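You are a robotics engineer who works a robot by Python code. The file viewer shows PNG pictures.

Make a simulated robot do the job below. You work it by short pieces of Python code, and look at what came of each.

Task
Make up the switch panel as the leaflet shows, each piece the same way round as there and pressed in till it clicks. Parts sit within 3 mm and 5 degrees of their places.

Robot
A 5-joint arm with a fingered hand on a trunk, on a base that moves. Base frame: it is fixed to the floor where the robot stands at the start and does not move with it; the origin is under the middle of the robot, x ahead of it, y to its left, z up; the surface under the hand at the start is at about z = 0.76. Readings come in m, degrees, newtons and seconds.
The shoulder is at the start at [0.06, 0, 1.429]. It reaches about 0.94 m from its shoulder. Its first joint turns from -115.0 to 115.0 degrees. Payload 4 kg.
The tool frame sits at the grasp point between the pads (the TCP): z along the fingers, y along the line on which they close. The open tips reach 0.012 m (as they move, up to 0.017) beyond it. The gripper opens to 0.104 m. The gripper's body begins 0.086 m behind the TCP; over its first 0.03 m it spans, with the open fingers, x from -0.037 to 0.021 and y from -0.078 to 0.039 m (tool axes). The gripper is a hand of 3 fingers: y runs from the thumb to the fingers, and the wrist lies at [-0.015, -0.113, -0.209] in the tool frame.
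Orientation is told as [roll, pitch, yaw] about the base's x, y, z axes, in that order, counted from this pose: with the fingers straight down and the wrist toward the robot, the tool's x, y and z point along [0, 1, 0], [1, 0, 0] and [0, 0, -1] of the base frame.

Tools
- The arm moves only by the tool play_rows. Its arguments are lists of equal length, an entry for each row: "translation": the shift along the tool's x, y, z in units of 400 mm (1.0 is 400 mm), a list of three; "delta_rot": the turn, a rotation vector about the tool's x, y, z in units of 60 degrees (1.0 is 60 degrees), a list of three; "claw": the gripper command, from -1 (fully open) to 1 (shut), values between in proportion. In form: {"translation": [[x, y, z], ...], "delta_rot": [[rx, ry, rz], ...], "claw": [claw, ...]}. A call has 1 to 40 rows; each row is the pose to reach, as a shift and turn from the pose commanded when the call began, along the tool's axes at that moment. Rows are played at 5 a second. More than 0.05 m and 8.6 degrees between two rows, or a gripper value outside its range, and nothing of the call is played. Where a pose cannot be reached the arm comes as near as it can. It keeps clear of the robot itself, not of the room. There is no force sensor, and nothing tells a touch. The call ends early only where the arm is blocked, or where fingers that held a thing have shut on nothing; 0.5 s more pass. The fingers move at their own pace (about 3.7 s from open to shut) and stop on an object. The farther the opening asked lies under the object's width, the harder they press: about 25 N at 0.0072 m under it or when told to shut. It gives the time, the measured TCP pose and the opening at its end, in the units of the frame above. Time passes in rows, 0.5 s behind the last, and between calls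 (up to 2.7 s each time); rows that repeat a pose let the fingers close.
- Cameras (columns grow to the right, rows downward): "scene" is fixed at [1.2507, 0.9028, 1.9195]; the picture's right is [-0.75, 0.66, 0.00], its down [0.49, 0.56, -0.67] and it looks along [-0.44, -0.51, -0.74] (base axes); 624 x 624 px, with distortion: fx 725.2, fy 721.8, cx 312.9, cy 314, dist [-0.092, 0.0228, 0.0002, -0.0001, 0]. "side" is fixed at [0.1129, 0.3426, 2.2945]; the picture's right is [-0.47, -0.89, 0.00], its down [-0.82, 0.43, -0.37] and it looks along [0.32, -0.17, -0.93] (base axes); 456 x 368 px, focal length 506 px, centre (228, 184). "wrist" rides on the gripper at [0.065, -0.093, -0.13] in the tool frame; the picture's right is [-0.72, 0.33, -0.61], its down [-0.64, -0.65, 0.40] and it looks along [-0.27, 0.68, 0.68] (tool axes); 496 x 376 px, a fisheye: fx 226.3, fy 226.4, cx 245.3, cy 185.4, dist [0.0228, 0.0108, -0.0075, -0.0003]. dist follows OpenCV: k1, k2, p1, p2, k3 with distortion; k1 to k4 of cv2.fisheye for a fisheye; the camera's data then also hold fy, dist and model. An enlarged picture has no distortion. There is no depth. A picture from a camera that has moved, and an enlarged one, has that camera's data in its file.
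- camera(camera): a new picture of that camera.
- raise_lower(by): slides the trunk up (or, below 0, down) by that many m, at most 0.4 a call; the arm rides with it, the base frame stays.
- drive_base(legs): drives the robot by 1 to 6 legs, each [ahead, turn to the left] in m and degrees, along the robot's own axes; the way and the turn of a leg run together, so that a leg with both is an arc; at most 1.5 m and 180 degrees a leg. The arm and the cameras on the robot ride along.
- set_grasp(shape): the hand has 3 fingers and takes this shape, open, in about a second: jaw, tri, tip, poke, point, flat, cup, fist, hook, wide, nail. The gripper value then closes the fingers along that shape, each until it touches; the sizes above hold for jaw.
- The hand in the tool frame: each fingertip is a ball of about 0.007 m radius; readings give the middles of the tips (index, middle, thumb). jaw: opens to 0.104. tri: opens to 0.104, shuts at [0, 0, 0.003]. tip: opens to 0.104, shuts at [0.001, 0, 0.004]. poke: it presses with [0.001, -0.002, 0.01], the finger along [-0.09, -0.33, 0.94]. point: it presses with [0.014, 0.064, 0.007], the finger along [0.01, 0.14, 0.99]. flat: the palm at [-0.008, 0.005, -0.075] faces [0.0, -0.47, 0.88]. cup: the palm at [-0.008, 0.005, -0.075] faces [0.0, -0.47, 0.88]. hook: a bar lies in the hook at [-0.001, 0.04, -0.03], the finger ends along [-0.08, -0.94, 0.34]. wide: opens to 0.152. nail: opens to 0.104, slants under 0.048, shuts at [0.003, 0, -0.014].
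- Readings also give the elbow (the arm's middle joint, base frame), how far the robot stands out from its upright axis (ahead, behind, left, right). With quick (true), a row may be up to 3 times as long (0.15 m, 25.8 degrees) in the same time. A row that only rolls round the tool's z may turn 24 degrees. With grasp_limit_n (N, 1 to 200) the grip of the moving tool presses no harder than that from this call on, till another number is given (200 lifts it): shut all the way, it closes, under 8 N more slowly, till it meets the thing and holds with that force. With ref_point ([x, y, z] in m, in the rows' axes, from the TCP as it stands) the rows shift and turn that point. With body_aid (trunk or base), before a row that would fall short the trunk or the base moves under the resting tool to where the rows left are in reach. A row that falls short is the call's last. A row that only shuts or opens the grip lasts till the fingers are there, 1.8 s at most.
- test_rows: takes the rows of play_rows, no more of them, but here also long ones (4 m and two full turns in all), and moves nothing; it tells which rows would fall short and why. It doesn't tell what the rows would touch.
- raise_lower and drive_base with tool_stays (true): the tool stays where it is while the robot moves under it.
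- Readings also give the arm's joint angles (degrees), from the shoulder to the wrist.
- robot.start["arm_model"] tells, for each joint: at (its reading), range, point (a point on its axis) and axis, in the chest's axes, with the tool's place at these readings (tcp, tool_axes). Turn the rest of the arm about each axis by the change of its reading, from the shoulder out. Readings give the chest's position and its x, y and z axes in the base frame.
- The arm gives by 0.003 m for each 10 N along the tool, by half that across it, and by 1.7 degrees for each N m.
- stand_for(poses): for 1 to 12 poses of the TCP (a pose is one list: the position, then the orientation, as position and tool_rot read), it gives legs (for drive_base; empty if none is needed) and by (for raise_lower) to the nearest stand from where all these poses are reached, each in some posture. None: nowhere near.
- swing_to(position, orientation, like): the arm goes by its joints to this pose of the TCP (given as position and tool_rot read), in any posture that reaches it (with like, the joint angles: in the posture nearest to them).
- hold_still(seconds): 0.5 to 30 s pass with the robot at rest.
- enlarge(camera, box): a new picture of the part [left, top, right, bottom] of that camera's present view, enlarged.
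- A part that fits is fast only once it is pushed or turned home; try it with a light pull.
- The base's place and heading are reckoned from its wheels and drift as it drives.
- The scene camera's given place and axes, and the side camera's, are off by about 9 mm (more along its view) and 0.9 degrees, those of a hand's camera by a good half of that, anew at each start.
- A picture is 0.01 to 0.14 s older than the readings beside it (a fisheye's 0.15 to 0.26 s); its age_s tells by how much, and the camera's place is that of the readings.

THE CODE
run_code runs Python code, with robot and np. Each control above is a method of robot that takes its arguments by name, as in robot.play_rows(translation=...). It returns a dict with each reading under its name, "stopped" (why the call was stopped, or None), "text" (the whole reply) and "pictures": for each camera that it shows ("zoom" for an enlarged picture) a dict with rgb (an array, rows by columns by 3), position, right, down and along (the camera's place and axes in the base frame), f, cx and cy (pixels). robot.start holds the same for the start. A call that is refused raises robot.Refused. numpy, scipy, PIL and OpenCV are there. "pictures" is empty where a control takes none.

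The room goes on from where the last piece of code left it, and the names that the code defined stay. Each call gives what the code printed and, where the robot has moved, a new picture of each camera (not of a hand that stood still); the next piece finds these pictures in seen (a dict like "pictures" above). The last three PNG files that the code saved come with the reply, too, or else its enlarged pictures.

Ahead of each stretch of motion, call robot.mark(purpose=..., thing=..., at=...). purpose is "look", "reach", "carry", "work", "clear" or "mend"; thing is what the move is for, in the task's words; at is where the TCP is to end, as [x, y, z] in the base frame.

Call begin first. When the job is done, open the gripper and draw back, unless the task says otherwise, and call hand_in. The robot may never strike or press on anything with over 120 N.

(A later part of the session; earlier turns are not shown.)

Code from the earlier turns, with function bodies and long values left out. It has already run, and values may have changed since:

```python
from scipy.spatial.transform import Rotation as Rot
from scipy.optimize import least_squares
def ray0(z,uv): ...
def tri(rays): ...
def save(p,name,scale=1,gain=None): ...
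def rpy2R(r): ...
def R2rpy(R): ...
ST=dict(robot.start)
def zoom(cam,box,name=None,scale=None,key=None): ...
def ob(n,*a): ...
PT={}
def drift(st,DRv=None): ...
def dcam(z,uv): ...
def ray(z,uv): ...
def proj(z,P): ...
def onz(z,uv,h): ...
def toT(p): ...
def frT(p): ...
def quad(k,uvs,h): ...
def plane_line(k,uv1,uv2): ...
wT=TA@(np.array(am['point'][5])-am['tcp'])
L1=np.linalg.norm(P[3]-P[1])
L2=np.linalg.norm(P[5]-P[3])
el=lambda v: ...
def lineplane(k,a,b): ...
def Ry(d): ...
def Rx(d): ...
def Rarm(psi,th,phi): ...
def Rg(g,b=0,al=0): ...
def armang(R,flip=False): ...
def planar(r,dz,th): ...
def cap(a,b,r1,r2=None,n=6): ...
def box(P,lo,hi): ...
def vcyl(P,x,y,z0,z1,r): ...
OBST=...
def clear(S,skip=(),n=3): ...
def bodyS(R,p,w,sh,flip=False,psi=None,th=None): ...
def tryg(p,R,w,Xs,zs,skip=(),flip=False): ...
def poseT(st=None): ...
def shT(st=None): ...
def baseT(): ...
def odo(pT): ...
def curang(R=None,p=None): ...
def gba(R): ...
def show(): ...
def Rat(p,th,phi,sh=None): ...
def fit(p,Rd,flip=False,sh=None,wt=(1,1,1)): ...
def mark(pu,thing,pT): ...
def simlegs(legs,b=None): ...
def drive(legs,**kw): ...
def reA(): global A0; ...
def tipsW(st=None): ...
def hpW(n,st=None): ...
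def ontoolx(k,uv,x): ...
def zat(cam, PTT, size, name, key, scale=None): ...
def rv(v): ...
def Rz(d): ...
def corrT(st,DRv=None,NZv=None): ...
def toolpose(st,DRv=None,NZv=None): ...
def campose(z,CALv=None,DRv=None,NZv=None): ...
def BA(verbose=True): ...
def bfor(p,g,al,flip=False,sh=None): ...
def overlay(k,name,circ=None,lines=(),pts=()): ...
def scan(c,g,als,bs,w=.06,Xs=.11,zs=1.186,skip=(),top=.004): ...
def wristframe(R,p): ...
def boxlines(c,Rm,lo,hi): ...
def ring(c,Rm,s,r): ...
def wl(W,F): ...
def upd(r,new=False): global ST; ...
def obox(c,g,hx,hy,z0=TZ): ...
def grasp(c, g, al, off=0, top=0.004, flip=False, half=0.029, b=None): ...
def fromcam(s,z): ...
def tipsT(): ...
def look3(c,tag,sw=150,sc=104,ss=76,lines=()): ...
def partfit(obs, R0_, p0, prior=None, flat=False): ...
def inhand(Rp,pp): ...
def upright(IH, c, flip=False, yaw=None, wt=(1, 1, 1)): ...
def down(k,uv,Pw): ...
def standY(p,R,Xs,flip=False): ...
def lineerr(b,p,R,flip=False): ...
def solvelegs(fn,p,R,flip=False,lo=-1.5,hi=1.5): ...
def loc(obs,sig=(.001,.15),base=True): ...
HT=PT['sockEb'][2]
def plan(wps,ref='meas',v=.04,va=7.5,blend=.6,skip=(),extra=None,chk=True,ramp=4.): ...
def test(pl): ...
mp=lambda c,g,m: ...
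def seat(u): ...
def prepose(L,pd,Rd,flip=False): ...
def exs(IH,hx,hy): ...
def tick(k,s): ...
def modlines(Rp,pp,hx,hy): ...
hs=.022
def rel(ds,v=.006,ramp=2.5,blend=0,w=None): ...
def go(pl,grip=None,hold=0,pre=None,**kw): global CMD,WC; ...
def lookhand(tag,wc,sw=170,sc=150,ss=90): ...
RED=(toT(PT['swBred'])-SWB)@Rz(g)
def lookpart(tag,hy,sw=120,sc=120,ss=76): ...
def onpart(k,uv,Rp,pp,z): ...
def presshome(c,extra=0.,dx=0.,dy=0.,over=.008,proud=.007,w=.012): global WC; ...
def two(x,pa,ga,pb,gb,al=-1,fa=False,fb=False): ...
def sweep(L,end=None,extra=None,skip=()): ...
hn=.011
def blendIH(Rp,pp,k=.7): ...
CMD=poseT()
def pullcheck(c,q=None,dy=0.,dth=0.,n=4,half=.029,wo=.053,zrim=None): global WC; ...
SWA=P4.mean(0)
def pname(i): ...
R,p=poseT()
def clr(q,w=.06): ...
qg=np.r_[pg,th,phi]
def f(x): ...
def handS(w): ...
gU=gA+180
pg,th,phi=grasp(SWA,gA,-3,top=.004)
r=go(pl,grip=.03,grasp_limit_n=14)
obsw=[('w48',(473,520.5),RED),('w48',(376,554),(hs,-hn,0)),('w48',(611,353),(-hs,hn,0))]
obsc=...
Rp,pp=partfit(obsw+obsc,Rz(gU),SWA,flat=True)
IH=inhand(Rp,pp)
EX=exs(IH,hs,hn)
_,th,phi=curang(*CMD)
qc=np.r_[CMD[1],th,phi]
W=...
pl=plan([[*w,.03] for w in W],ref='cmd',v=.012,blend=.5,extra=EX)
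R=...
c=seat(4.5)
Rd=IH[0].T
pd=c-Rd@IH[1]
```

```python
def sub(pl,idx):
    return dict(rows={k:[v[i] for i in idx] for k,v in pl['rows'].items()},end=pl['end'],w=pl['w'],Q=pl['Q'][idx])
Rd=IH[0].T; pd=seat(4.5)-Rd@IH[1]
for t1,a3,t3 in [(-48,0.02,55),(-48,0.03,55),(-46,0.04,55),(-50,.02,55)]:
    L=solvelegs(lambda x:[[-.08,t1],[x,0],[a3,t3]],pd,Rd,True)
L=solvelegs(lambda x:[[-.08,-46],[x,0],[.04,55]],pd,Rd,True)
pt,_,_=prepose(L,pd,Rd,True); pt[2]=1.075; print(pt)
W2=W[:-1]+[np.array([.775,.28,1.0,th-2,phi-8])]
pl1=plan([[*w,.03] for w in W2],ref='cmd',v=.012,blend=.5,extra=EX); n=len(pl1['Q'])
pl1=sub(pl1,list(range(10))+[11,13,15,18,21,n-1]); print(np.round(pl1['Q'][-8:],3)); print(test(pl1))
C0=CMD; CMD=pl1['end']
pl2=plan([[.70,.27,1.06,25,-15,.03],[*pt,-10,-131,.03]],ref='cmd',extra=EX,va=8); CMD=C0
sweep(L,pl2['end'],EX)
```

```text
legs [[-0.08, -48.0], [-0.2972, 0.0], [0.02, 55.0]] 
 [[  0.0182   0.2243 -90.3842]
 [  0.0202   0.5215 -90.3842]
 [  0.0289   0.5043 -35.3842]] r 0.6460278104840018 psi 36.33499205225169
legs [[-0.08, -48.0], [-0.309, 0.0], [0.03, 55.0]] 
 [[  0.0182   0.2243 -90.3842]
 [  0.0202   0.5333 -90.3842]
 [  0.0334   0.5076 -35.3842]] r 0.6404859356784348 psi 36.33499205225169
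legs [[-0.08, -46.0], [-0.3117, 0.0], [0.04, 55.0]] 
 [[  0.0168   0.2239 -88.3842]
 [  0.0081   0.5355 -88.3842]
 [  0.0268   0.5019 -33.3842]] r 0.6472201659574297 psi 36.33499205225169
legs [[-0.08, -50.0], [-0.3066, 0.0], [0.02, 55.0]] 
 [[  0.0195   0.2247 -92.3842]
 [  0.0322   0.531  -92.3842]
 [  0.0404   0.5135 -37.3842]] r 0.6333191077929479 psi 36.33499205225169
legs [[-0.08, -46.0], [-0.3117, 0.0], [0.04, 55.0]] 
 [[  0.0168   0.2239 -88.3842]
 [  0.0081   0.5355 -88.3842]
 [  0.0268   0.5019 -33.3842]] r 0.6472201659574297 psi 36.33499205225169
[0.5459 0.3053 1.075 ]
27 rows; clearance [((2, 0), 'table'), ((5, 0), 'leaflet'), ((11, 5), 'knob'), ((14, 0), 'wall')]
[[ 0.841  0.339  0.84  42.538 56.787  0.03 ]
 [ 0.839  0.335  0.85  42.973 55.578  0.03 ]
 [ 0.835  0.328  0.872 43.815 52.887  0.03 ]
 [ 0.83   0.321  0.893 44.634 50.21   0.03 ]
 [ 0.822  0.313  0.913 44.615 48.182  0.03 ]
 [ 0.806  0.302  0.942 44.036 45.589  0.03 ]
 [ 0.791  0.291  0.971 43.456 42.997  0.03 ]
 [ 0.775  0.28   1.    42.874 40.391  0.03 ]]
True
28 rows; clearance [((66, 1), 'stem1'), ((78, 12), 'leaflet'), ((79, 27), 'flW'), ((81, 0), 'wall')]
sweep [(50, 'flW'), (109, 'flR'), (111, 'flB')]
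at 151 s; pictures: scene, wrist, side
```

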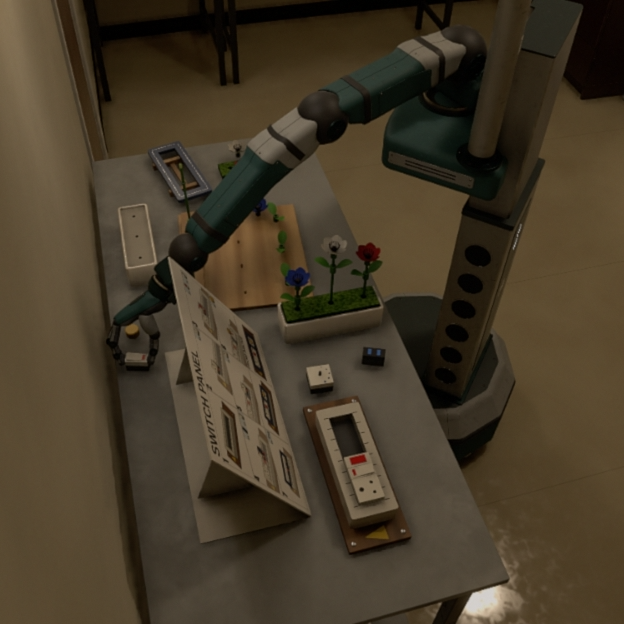

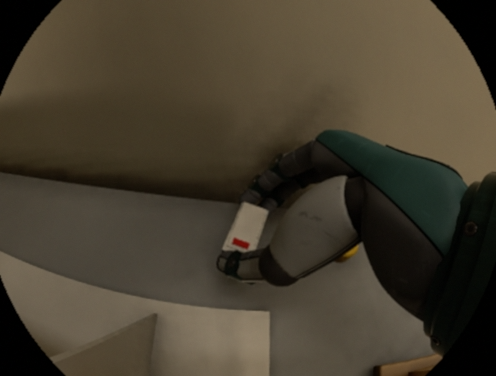

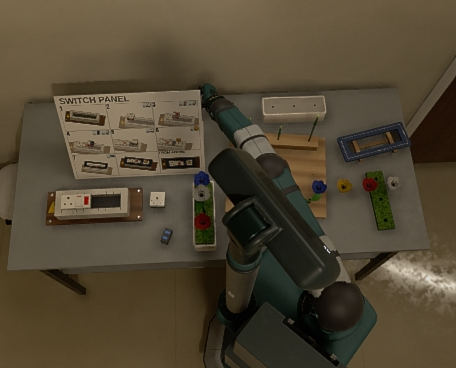

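```python
def fromQ(Q,ref='cmd'):
    R,p=CMD if ref=='cmd' else poseT(); rows=dict(translation=[],delta_rot=[],claw=[])
    for q in Q:
        Rq,_=Rat(q[:3],q[3],q[4]); rows['translation'].append(((q[:3]-p)@R/.4).tolist()); rows['delta_rot'].append((np.degrees(Rot.from_matrix(R.T@Rq).as_rotvec())/60).tolist()); rows['claw'].append(float(np.clip(1-q[5]/.052,-1,1)))
    return dict(rows=rows,end=(Rq,np.array(Q[-1][:3])),w=Q[-1][5],Q=np.array(Q))
C0=CMD; CMD=pl1['end']
pl2=plan([[.72,.27,1.055,30,5,.03],[*pt,-5,-95,.03]],ref='cmd',extra=EX,va=8); CMD=C0
pl=fromQ(np.vstack([pl1['Q'],pl2['Q'][1:]])); print(len(pl['Q'])); print(np.round(pl['Q'][14:20],3))
assert test(pl)
mark('carry','switch',seat(4.5)+[0,0,.008])
go(pl,hold=1)
R,p=poseT(); zat('wrist',p+R@IH[1],170,None,'w49'); overlay('w49','a.png',None,modlines(R@IH[0],p+R@IH[1],hs,hn)[1:2])
```

```text
23 rows; clearance [((68, 0), 'stem1'), ((80, 22), 'flW'), ((81, 0), 'wall'), ((81, 10), 'leaflet')]
38
[[ 0.791  0.291  0.971 43.456 42.997  0.03 ]
 [ 0.775  0.28   1.    42.874 40.391  0.03 ]
 [ 0.762  0.278  1.013 39.721 31.723  0.03 ]
 [ 0.75   0.276  1.025 37.109 24.544  0.03 ]
 [ 0.739  0.274  1.036 34.513 17.405  0.03 ]
 [ 0.728  0.272  1.046 31.936 10.314  0.03 ]]
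Traceback (most recent call last):
  File "code92", line 11, in <module>
    go(pl,hold=1)
    ~~^^^^^^^^^^^
  File "code54", line 10, in go
    r=robot.play_rows(**rows,**kw); CMD=pl['end']; WC=w; upd(r)
Refused: row 17 steps farther than a row can; nothing moved
at 151 s; pictures: scene, wrist, side
```

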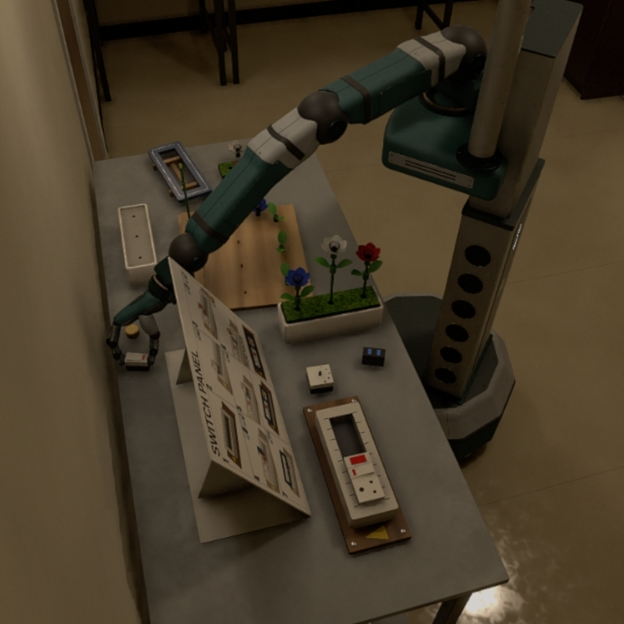

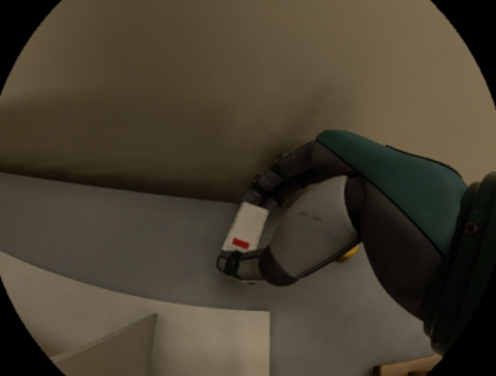

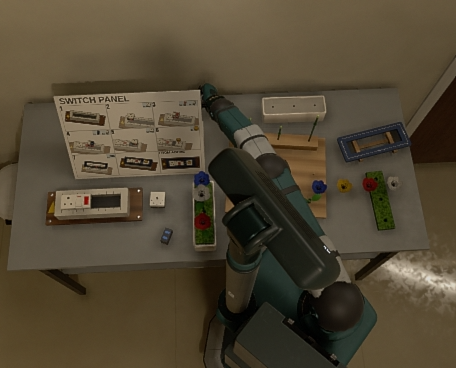

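```python
Q=np.vstack([pl1['Q'],pl2['Q'][1:]]); Q[15]=(Q[14]+Q[16])/2+[-.001,-.001,.002,0,.3,0]
pl=fromQ(Q); assert test(pl)
mark('carry','switch',seat(4.5)+[0,0,.008])
go(pl,hold=1)
R,p=poseT(); zat('wrist',p+R@IH[1],170,None,'w49'); overlay('w49','a.png',None,modlines(R@IH[0],p+R@IH[1],hs,hn)[1:2])
```

```text
t 158.9 stop None p [0.5457 0.3038 1.0772] g,b,al [125.82   6.22 -36.3 ] w 0.0396 q [-70.1, 29.2, 0.0, 92.3, 0.0, 63.5, -94.6] base [  0.0493   0.1531 -42.3842] sh [0.0966 0.1116 1.1861]
err mm [-0.2 -1.5  2.2] deg [ 0.08  0.08 -0.52]
at 159 s; pictures: scene, wrist, side, a.png
```

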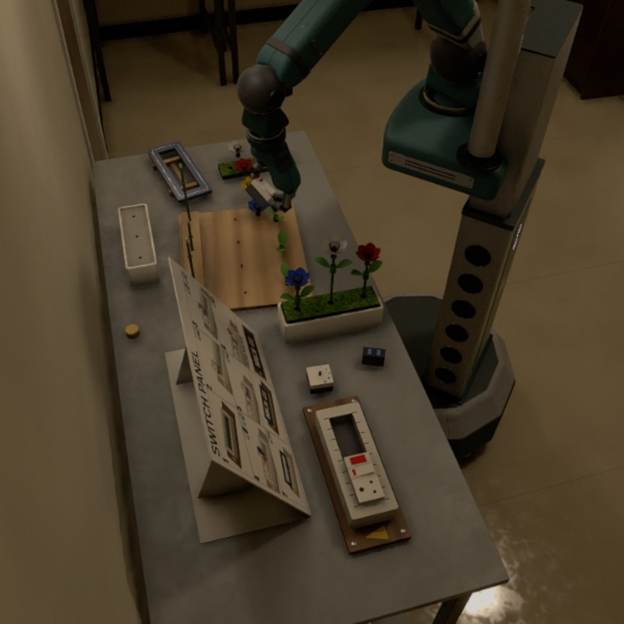

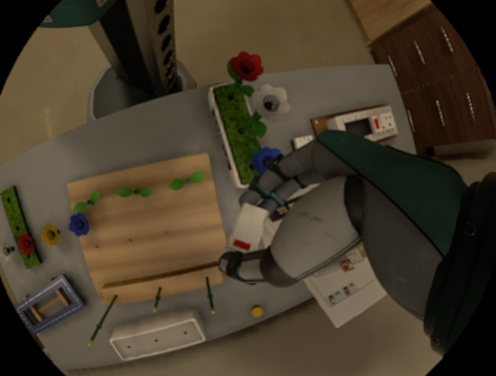

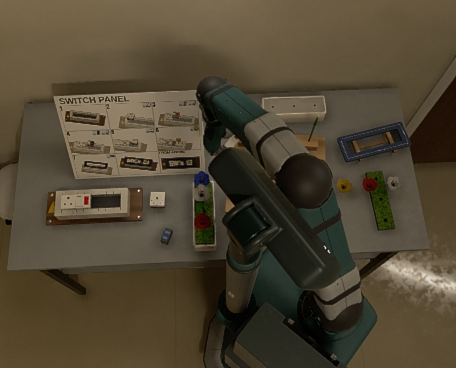

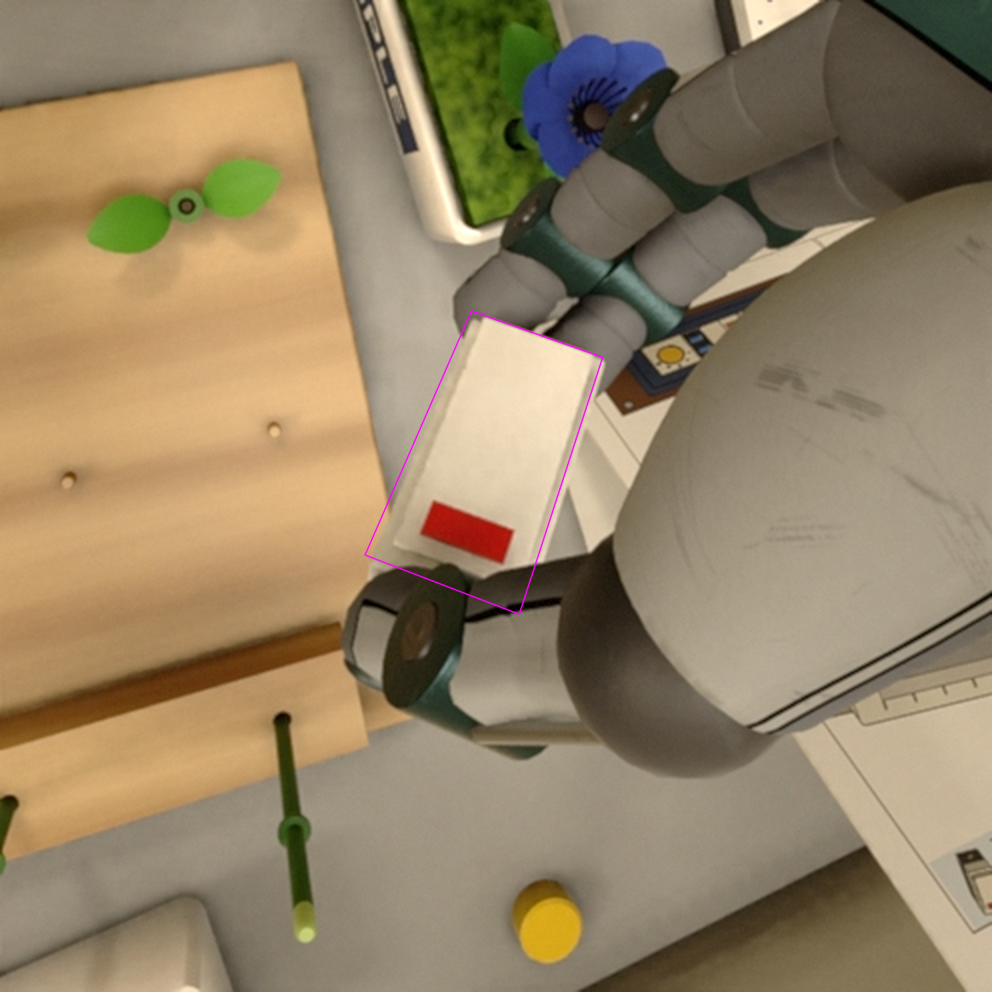

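```python
R,p=poseT(); Rp,pp=R@IH[0],p+R@IH[1]
zat('scene',p+R@[0,-.02,-.05],170,None,'c49'); overlay('c49','a.png',None,modlines(Rp,pp,hs,hn))
zat('scene',pp,104,'b.png','c49b')
zat('side',p+R@[0,-.02,-.05],90,'c.png','s49')
print('c',np.round(proj('c49',[hpW(n) for n in('sc1','sc2','sc3','sc4','led')])).tolist())
print('s',np.round(proj('s49',[hpW(n) for n in('sc1','sc2','sc3','sc4','led')])).tolist())
print({k:np.round(proj('w49',PT[k])).tolist() for k in('knob','stem1','peg1','peg2','leaf2','flB','boardNL')})
```

```text
c [[591.0, 441.0], [562.0, 354.0], [537.0, 482.0], [508.0, 395.0], [582.0, 58.0]]
s [[274.0, 407.0], [298.0, 323.0], [216.0, 338.0], [238.0, 254.0], [656.0, 313.0]]
{'knob': [550.0, 930.0], 'stem1': [307.0, 928.0], 'peg1': [275.0, 428.0], 'peg2': [69.0, 479.0], 'leaf2': [-104.0, 262.0], 'flB': [596.0, 115.0], 'boardNL': [295.0, 58.0]}
at 159 s; pictures: a.png, b.png, c.png
```

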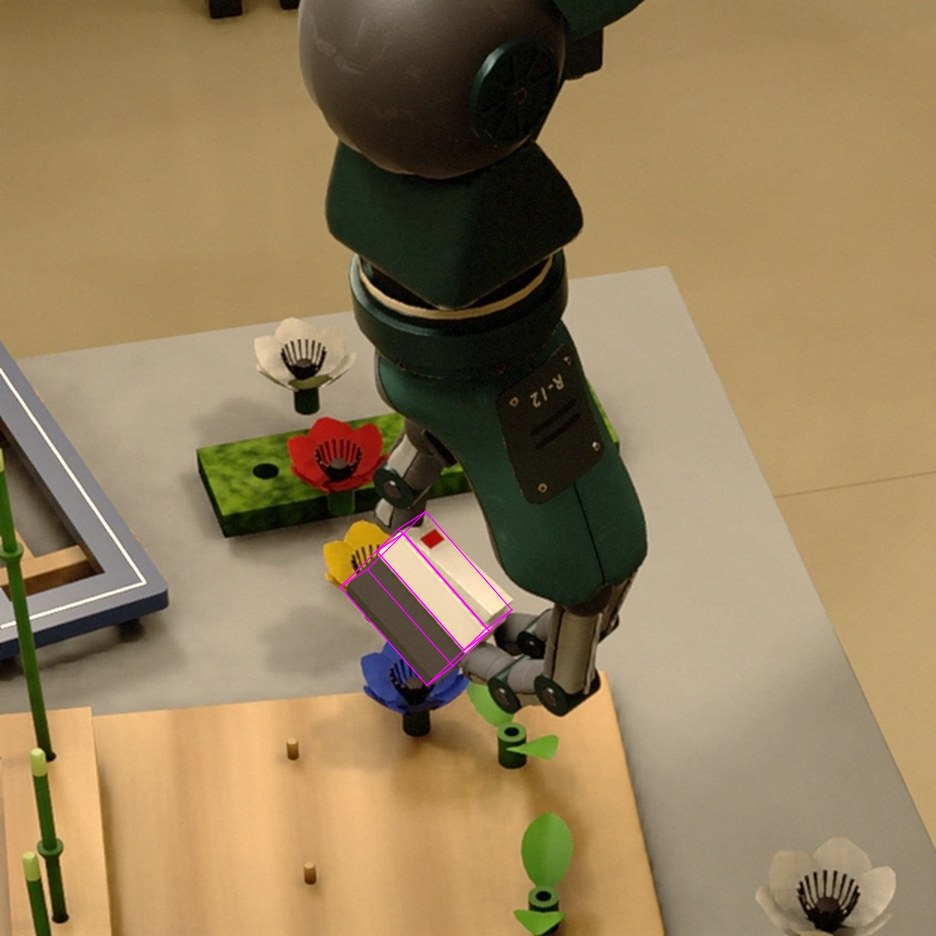

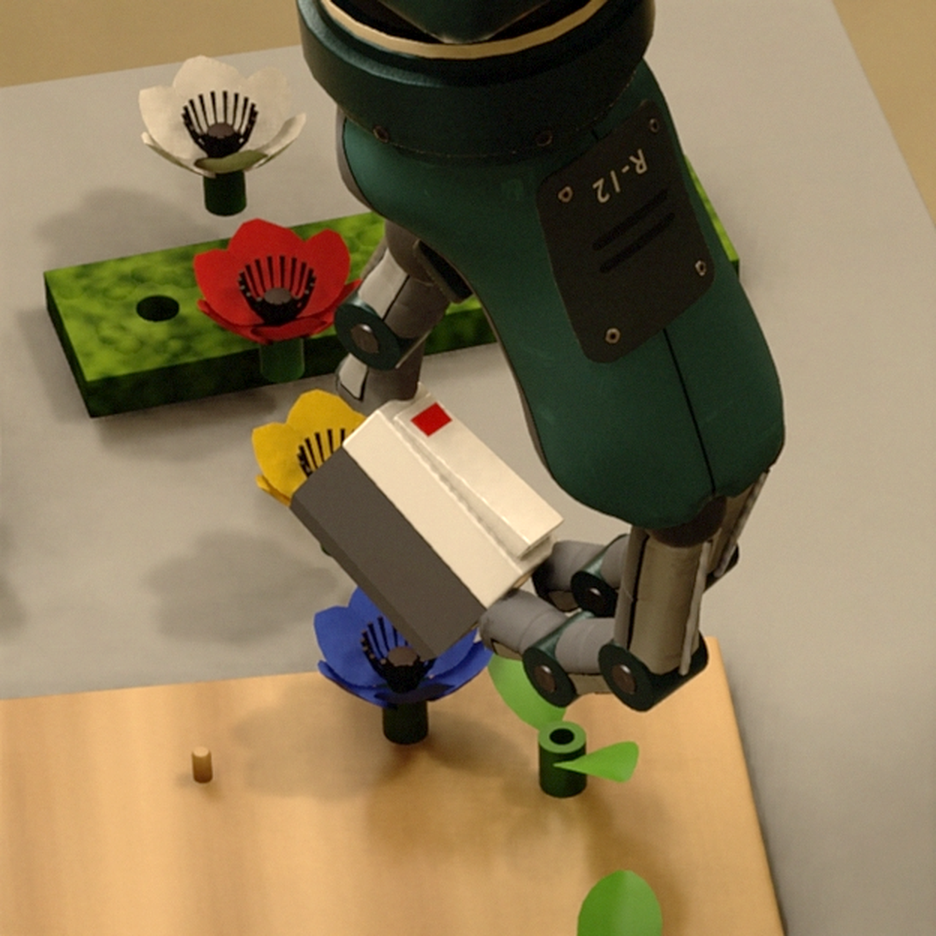

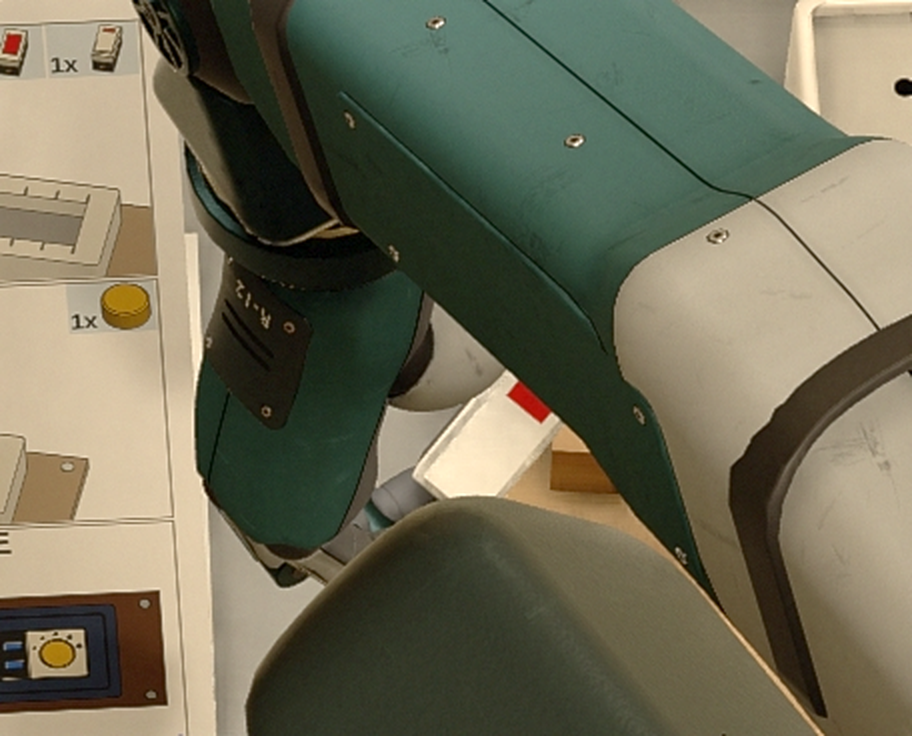

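```python
zat('scene',[.44,.53,.785],110,'a.png','c50'); zat('side',[.44,.53,.785],96,'b.png','s50'); zat('scene',[.84,.32,.77],104,'c.png','c50k')
```

```text
at 159 s; pictures: a.png, b.png, c.png
```

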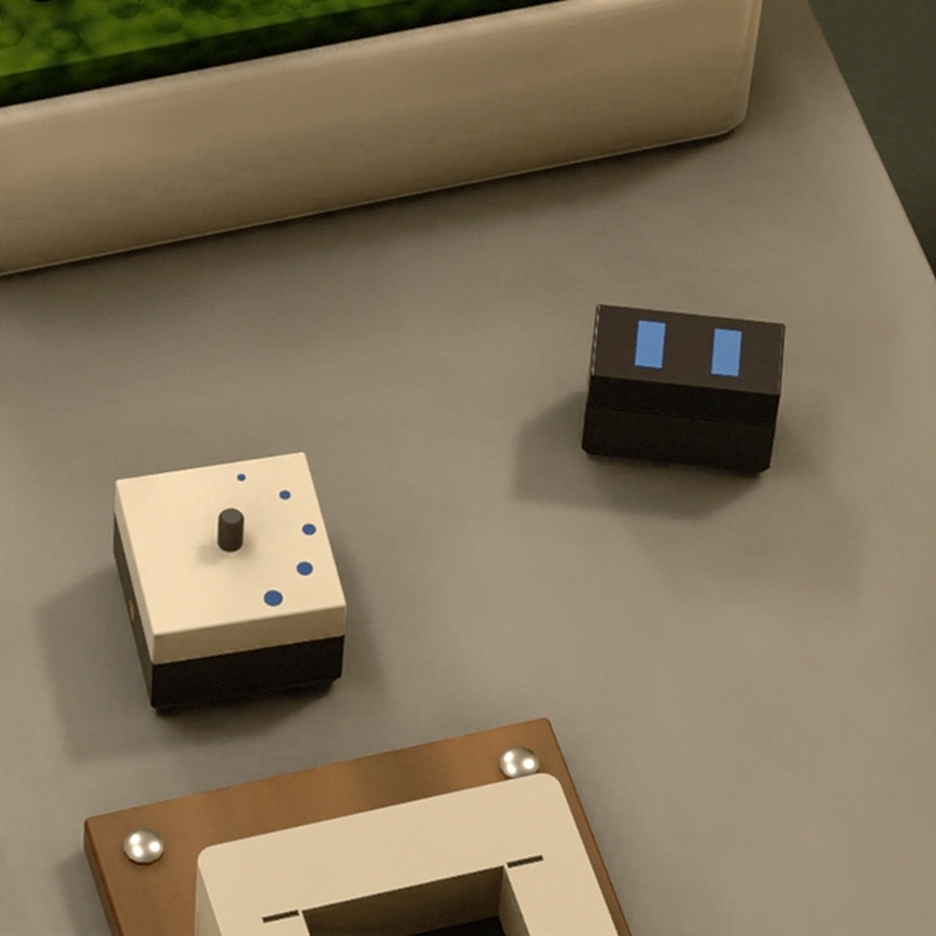

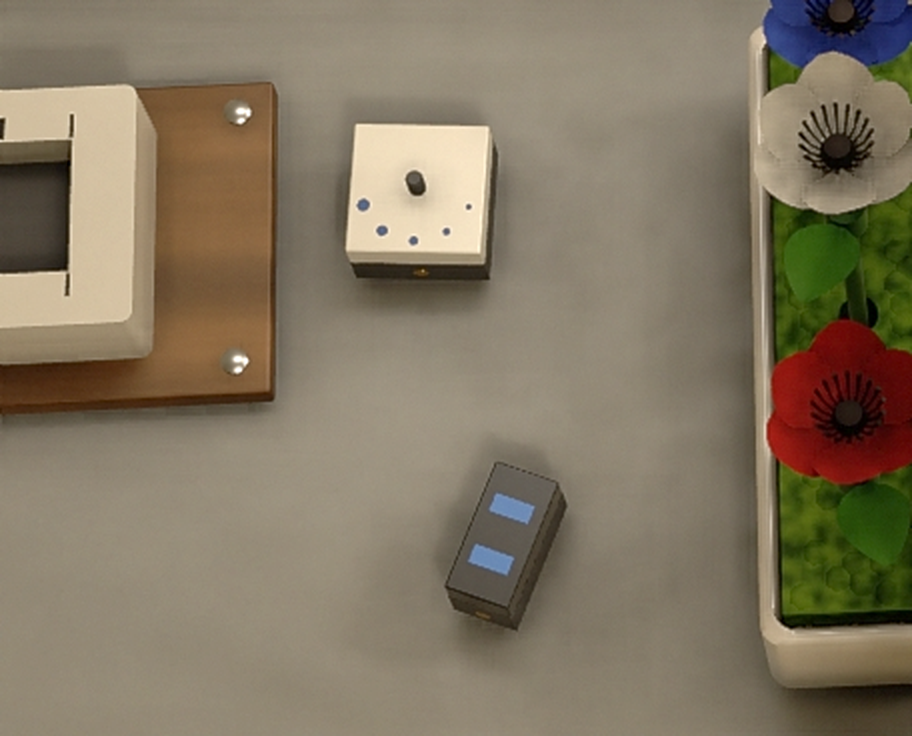

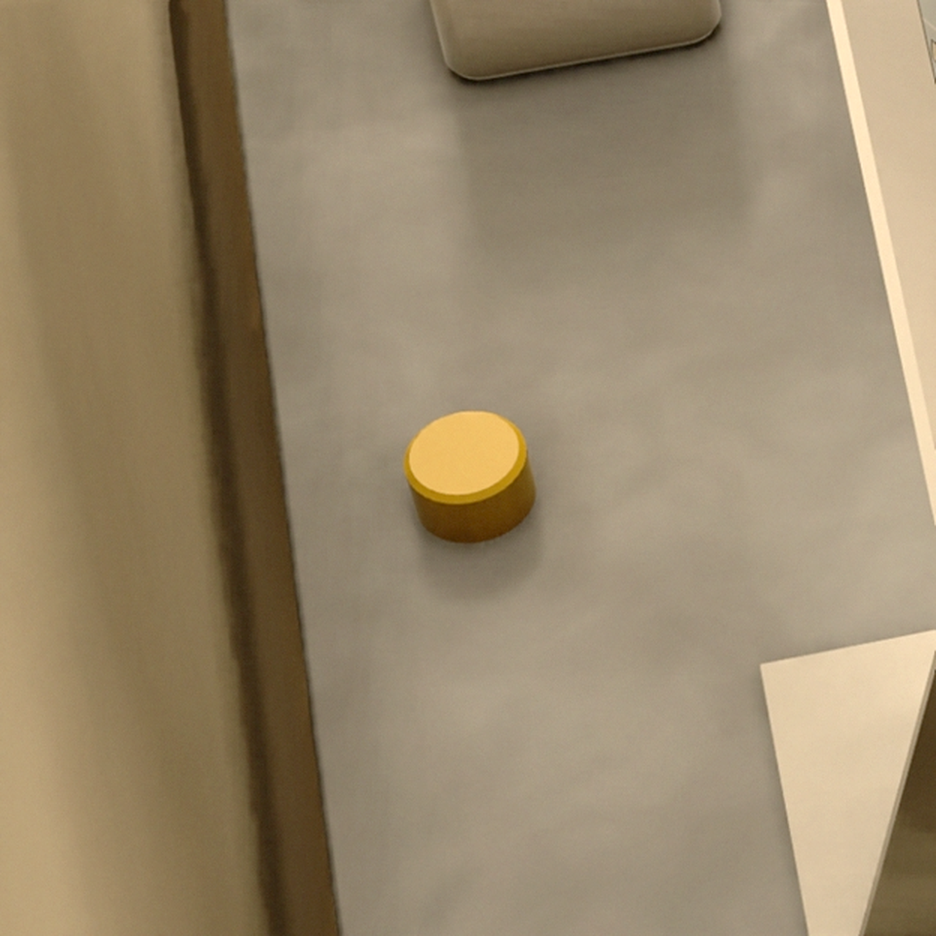

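```python
U1=quad('c50',[(783,393),(591,375),(598,305),(785,324)],HT); U2=quad('s50',[(446,589),(496,462),(559,482),(510,609)],HT)
D1=quad('c50',[(347,605),(154,635),(116,480),(304,452)],HT); D2=quad('s50',[(346,251),(355,124),(490,126),(484,252)],HT)
for a,b in [((650,344),(511.5,508.5)),((726.5,352.5),(490.5,559.5)),((273,598),(363,205)),((241.5,477.5),(468.5,207)),((231,515),(414,178.5)),((230,541),(417,188))]:
    t=tri([ray('c50',a),ray('s50',b)]); print(toT(t[0]) if isinstance(t,tuple) else toT(t), t[1] if isinstance(t,tuple) else '')
print('knob',toT(onz('c50k',(465,453),.7755)),toT(onz('w49',(549,931),.7755)))
print([ (k,np.round(proj('c50',PT[k])),np.round(proj('s50',PT[k]))) for k in ('screwFR','screwNR')])
def handfit(obs,scr,R0_,p0,prior=None):
    # part pose with each fixed camera shifted so that the hand's screws match
    sh_={}
    for k,l in scr.items():
        e=[]
        for uv,n in l:
            o,d=ray(k,uv); w=hpW(n)-o; e.append(w-d*(w@d))
        sh_[k]=np.mean(e,0); print(k,'shift',np.round(toT(sh_[k])*1000,1),'spread',np.round(np.std(e,0)*1000,1))
    rs=[(toT(ray(k,uv)[0]+sh_.get(k,0)),toT(ray(k,uv)[1]),np.array(m,float)) for k,uv,m in obs]
    def f(x):
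        R=rv(x[3:])@R0_; p=p0+x[:3]; r=[np.cross(p+R@m-o,d)/.0003 for o,d,m in rs]
        if prior is not None: r.append(x/np.array(prior))
        return np.concatenate(r)
    s=least_squares(f,np.zeros(6),x_scale=[.001]*3+[1]*3)
    print('change in part axes mm',np.round(s.x[:3]@R0_*1000,1),'deg',np.round(s.x[3:]@R0_,2),'res',np.round(np.linalg.norm(s.fun[:3*len(rs)].reshape(-1,3),axis=1)*.3,1)); return rv(s.x[3:])@R0_,p0+s.x[:3]
obs=[('w49',(467.5,532),RED),('w49',(604,361),(-hs,hn,0)),('w49',(367,567),(hs,-hn,0)),
 ('c49b',(432,419),RED),('c49b',(342,445),(hs,hn,-.012)),('c49b',(485,608),(-hs,hn,-.012)),('c49b',(378,410),(hs,hn,0)),('c49b',(522,574),(-hs,hn,0)),('c49b',(293,494),(.0218,.011,-.029)),('c49b',(436,657),(-.0218,.011,-.029)),
 ('s49',(413,473),(-hs,hn,0))]
scr={'c49b':[((701,268),'sc1'),((655,125),'sc2'),((612,335),'sc3'),((566,194),'sc4')],'s49':[((266,412),'sc1'),((290,327),'sc2'),((208,342),'sc3')]}
Rp2,pp2=handfit(obs,scr,Rp,pp)
```

```text
c50 c [0.3811 0.5153 0.7919] e1 0.0446 -21.7 e2 0.0209 -111.6
s50 c [0.3805 0.5144 0.7919] e1 0.0444 -21.4 e2 0.0217 -110.7
c50 c [0.5007 0.5421 0.7919] e1 0.0445 -4.0 e2 0.0443 -93.8
s50 c [0.5004 0.5411 0.7919] e1 0.0443 -3.3 e2 0.045 -93.6
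[0.3894 0.5114 0.7915] [np.float64(0.00010362905777001205), np.float64(0.00014264177103659491)]
[0.3727 0.5183 0.7915] [np.float64(8.164379812880117e-05), np.float64(0.00012762016508012264)]
[0.4955 0.5594 0.7915] [np.float64(5.893028730493371e-05), np.float64(0.0001085019027817002)]
[0.4931 0.5247 0.7914] [np.float64(3.9119954680363554e-05), np.float64(0.00010084020392020107)]
[0.5005 0.5413 0.8011] [np.float64(0.00013609892991431487), np.float64(0.00016359992256543212)]
[0.5006 0.5416 0.7915] [np.float64(8.02906448261429e-05), np.float64(0.00012182369269690834)]
knob [0.8402 0.3205 0.7755] [0.8406 0.3204 0.7755]
[('screwFR', array([143., 846.]), array([237., 112.])), ('screwNR', array([519., 762.]), array([234., 361.]))]
c49b shift [ 1.6 -1.4  1.4] spread [0.2 0.1 0.1]
s49 shift [ 1.  -1.9  0.4] spread [0.1 0.1 0. ]
change in part axes mm [ 1.   0.8 -0.2] deg [-1.61 -0.22  0.29] res [0.7 0.6 0.5 0.7 0.2 0.2 0.1 0.1 0.4 0.4 0.8]
at 159 s; pictures: none, as the robot has not moved
```

```python
USB=np.array([.3810,.5149,.7913]); gUSB=-21.5; DIM=np.array([.5006,.5416,.7913]); gDIM=-3.7; KNOB=np.array([.8405,.3205,.7755])
IH=blendIH(Rp2,pp2,.8); EX=exs(IH,hs,hn)
Rd=IH[0].T; pd=seat(4.5)-Rd@IH[1]; print(armang(Rd,True))
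L=solvelegs(lambda x:[[-.08,-46],[x,0],[.04,54]],pd,Rd,True); assert sweep(L,None,EX)>30
drive(L)
zat('wrist',seat(4.5),330,'a.png','w51'); lookhand('51',None,0,170,100)
print({k:np.round(proj('w51',PT[k])).tolist() for k in('screwFL','screwNL','screwFR','screwNR')})
```

```text
(np.float64(34.92700118630569), np.float64(-44.01420786803621), np.float64(-132.74353403821434))
legs [[-0.08, -46.0], [-0.3262, 0.0], [0.04, 54.0]] 
 [[  0.0168   0.2239 -88.3842]
 [  0.0076   0.55   -88.3842]
 [  0.0261   0.5161 -34.3842]] r 0.6377121236182997 psi 34.92700118630569
sweep [(52, 'flW'), (112, 'flR'), (114, 'flB')]
t 165.8 stop None p [0.5047 0.7403 1.0776] g,b,al [134.04   6.28 -36.41] w 0.0386 q [-70.1, 29.1, 0.0, 92.4, 0.0, 63.5, -95.0] base [  0.0384   0.5253 -34.6842] sh [0.0842 0.4886 1.1859]
c [[628.0, 478.0], [602.0, 390.0], [578.0, 549.0], [552.0, 463.0], [565.0, -11.0]]
s [[291.0, 434.0], [275.0, 358.0], [238.0, 377.0], [221.0, 301.0], [541.0, 317.0]]
{'screwFL': [679.0, 374.0], 'screwNL': [671.0, 321.0], 'screwFR': [502.0, 409.0], 'screwNR': [491.0, 349.0]}
at 166 s; pictures: scene, wrist, side, a.png, b.png, c.png
```

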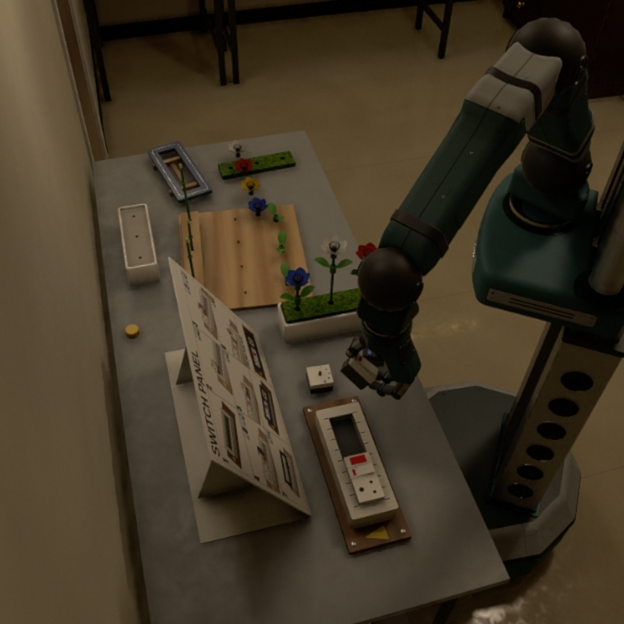

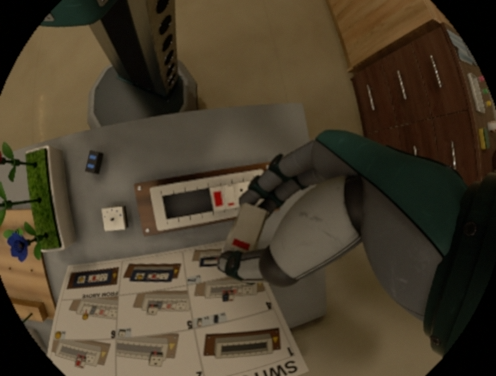

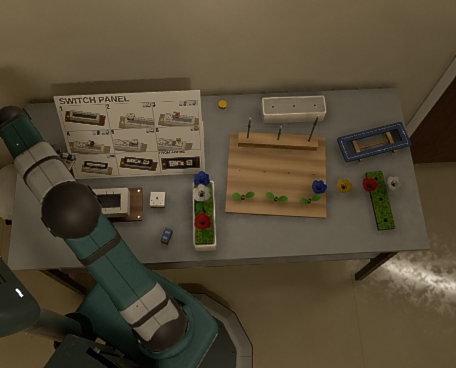

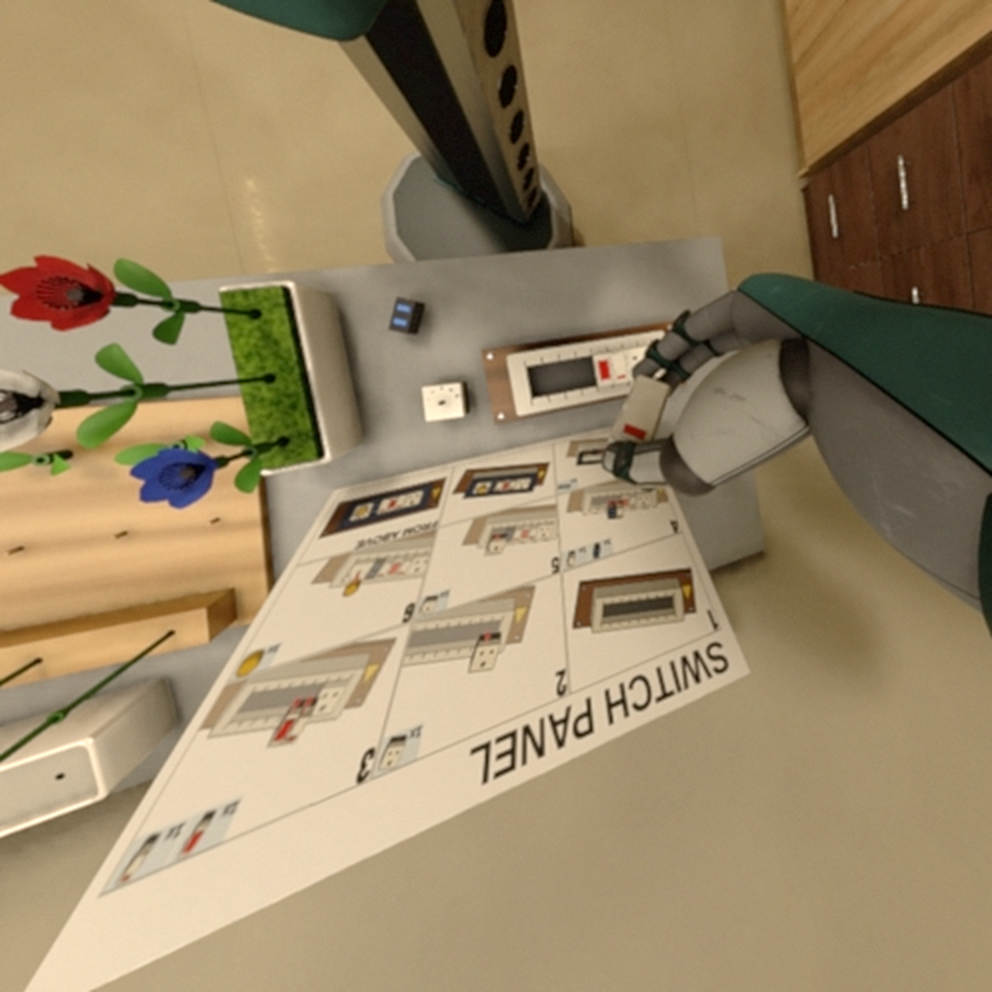

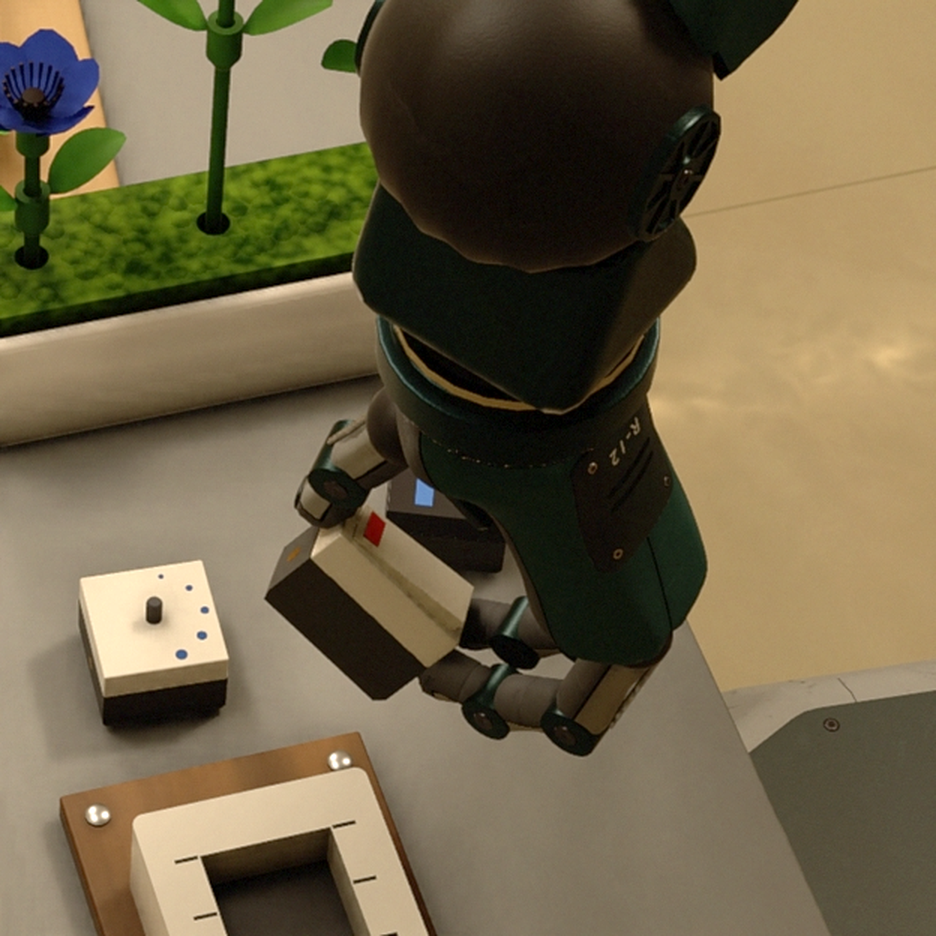

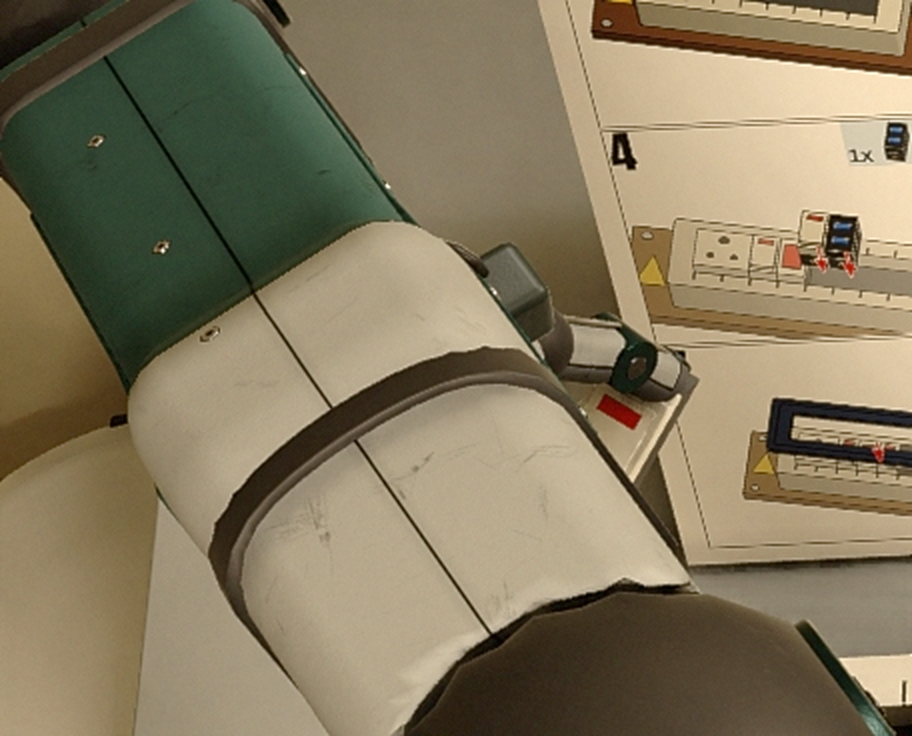

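```python
print(ST['fingertips'])
zat('wrist',[.47,.64,.8],190,'b.png','w51')
print({k:np.round(proj('w51',PT[k])).tolist() for k in('screwFL','screwNL','screwFR','screwNR')})
R,p=poseT(); Rp,pp=R@IH[0],p+R@IH[1]
zat('wrist',pp,120,None,'w51b'); overlay('w51b','a.png',None,modlines(Rp,pp,hs,hn)[1:2])
zat('scene',pp+R@[0,0,-.03],110,'c.png','c51b')
```

```text
[[0.0056, 0.0267, 0.0043], [-0.0107, 0.027, 0.0042], [0.0004, -0.0277, 0.0026]]
{'screwFL': [1079.0, 525.0], 'screwNL': [1056.0, 374.0], 'screwFR': [568.0, 627.0], 'screwNR': [535.0, 454.0]}
at 166 s; pictures: b.png, a.png, c.png
```

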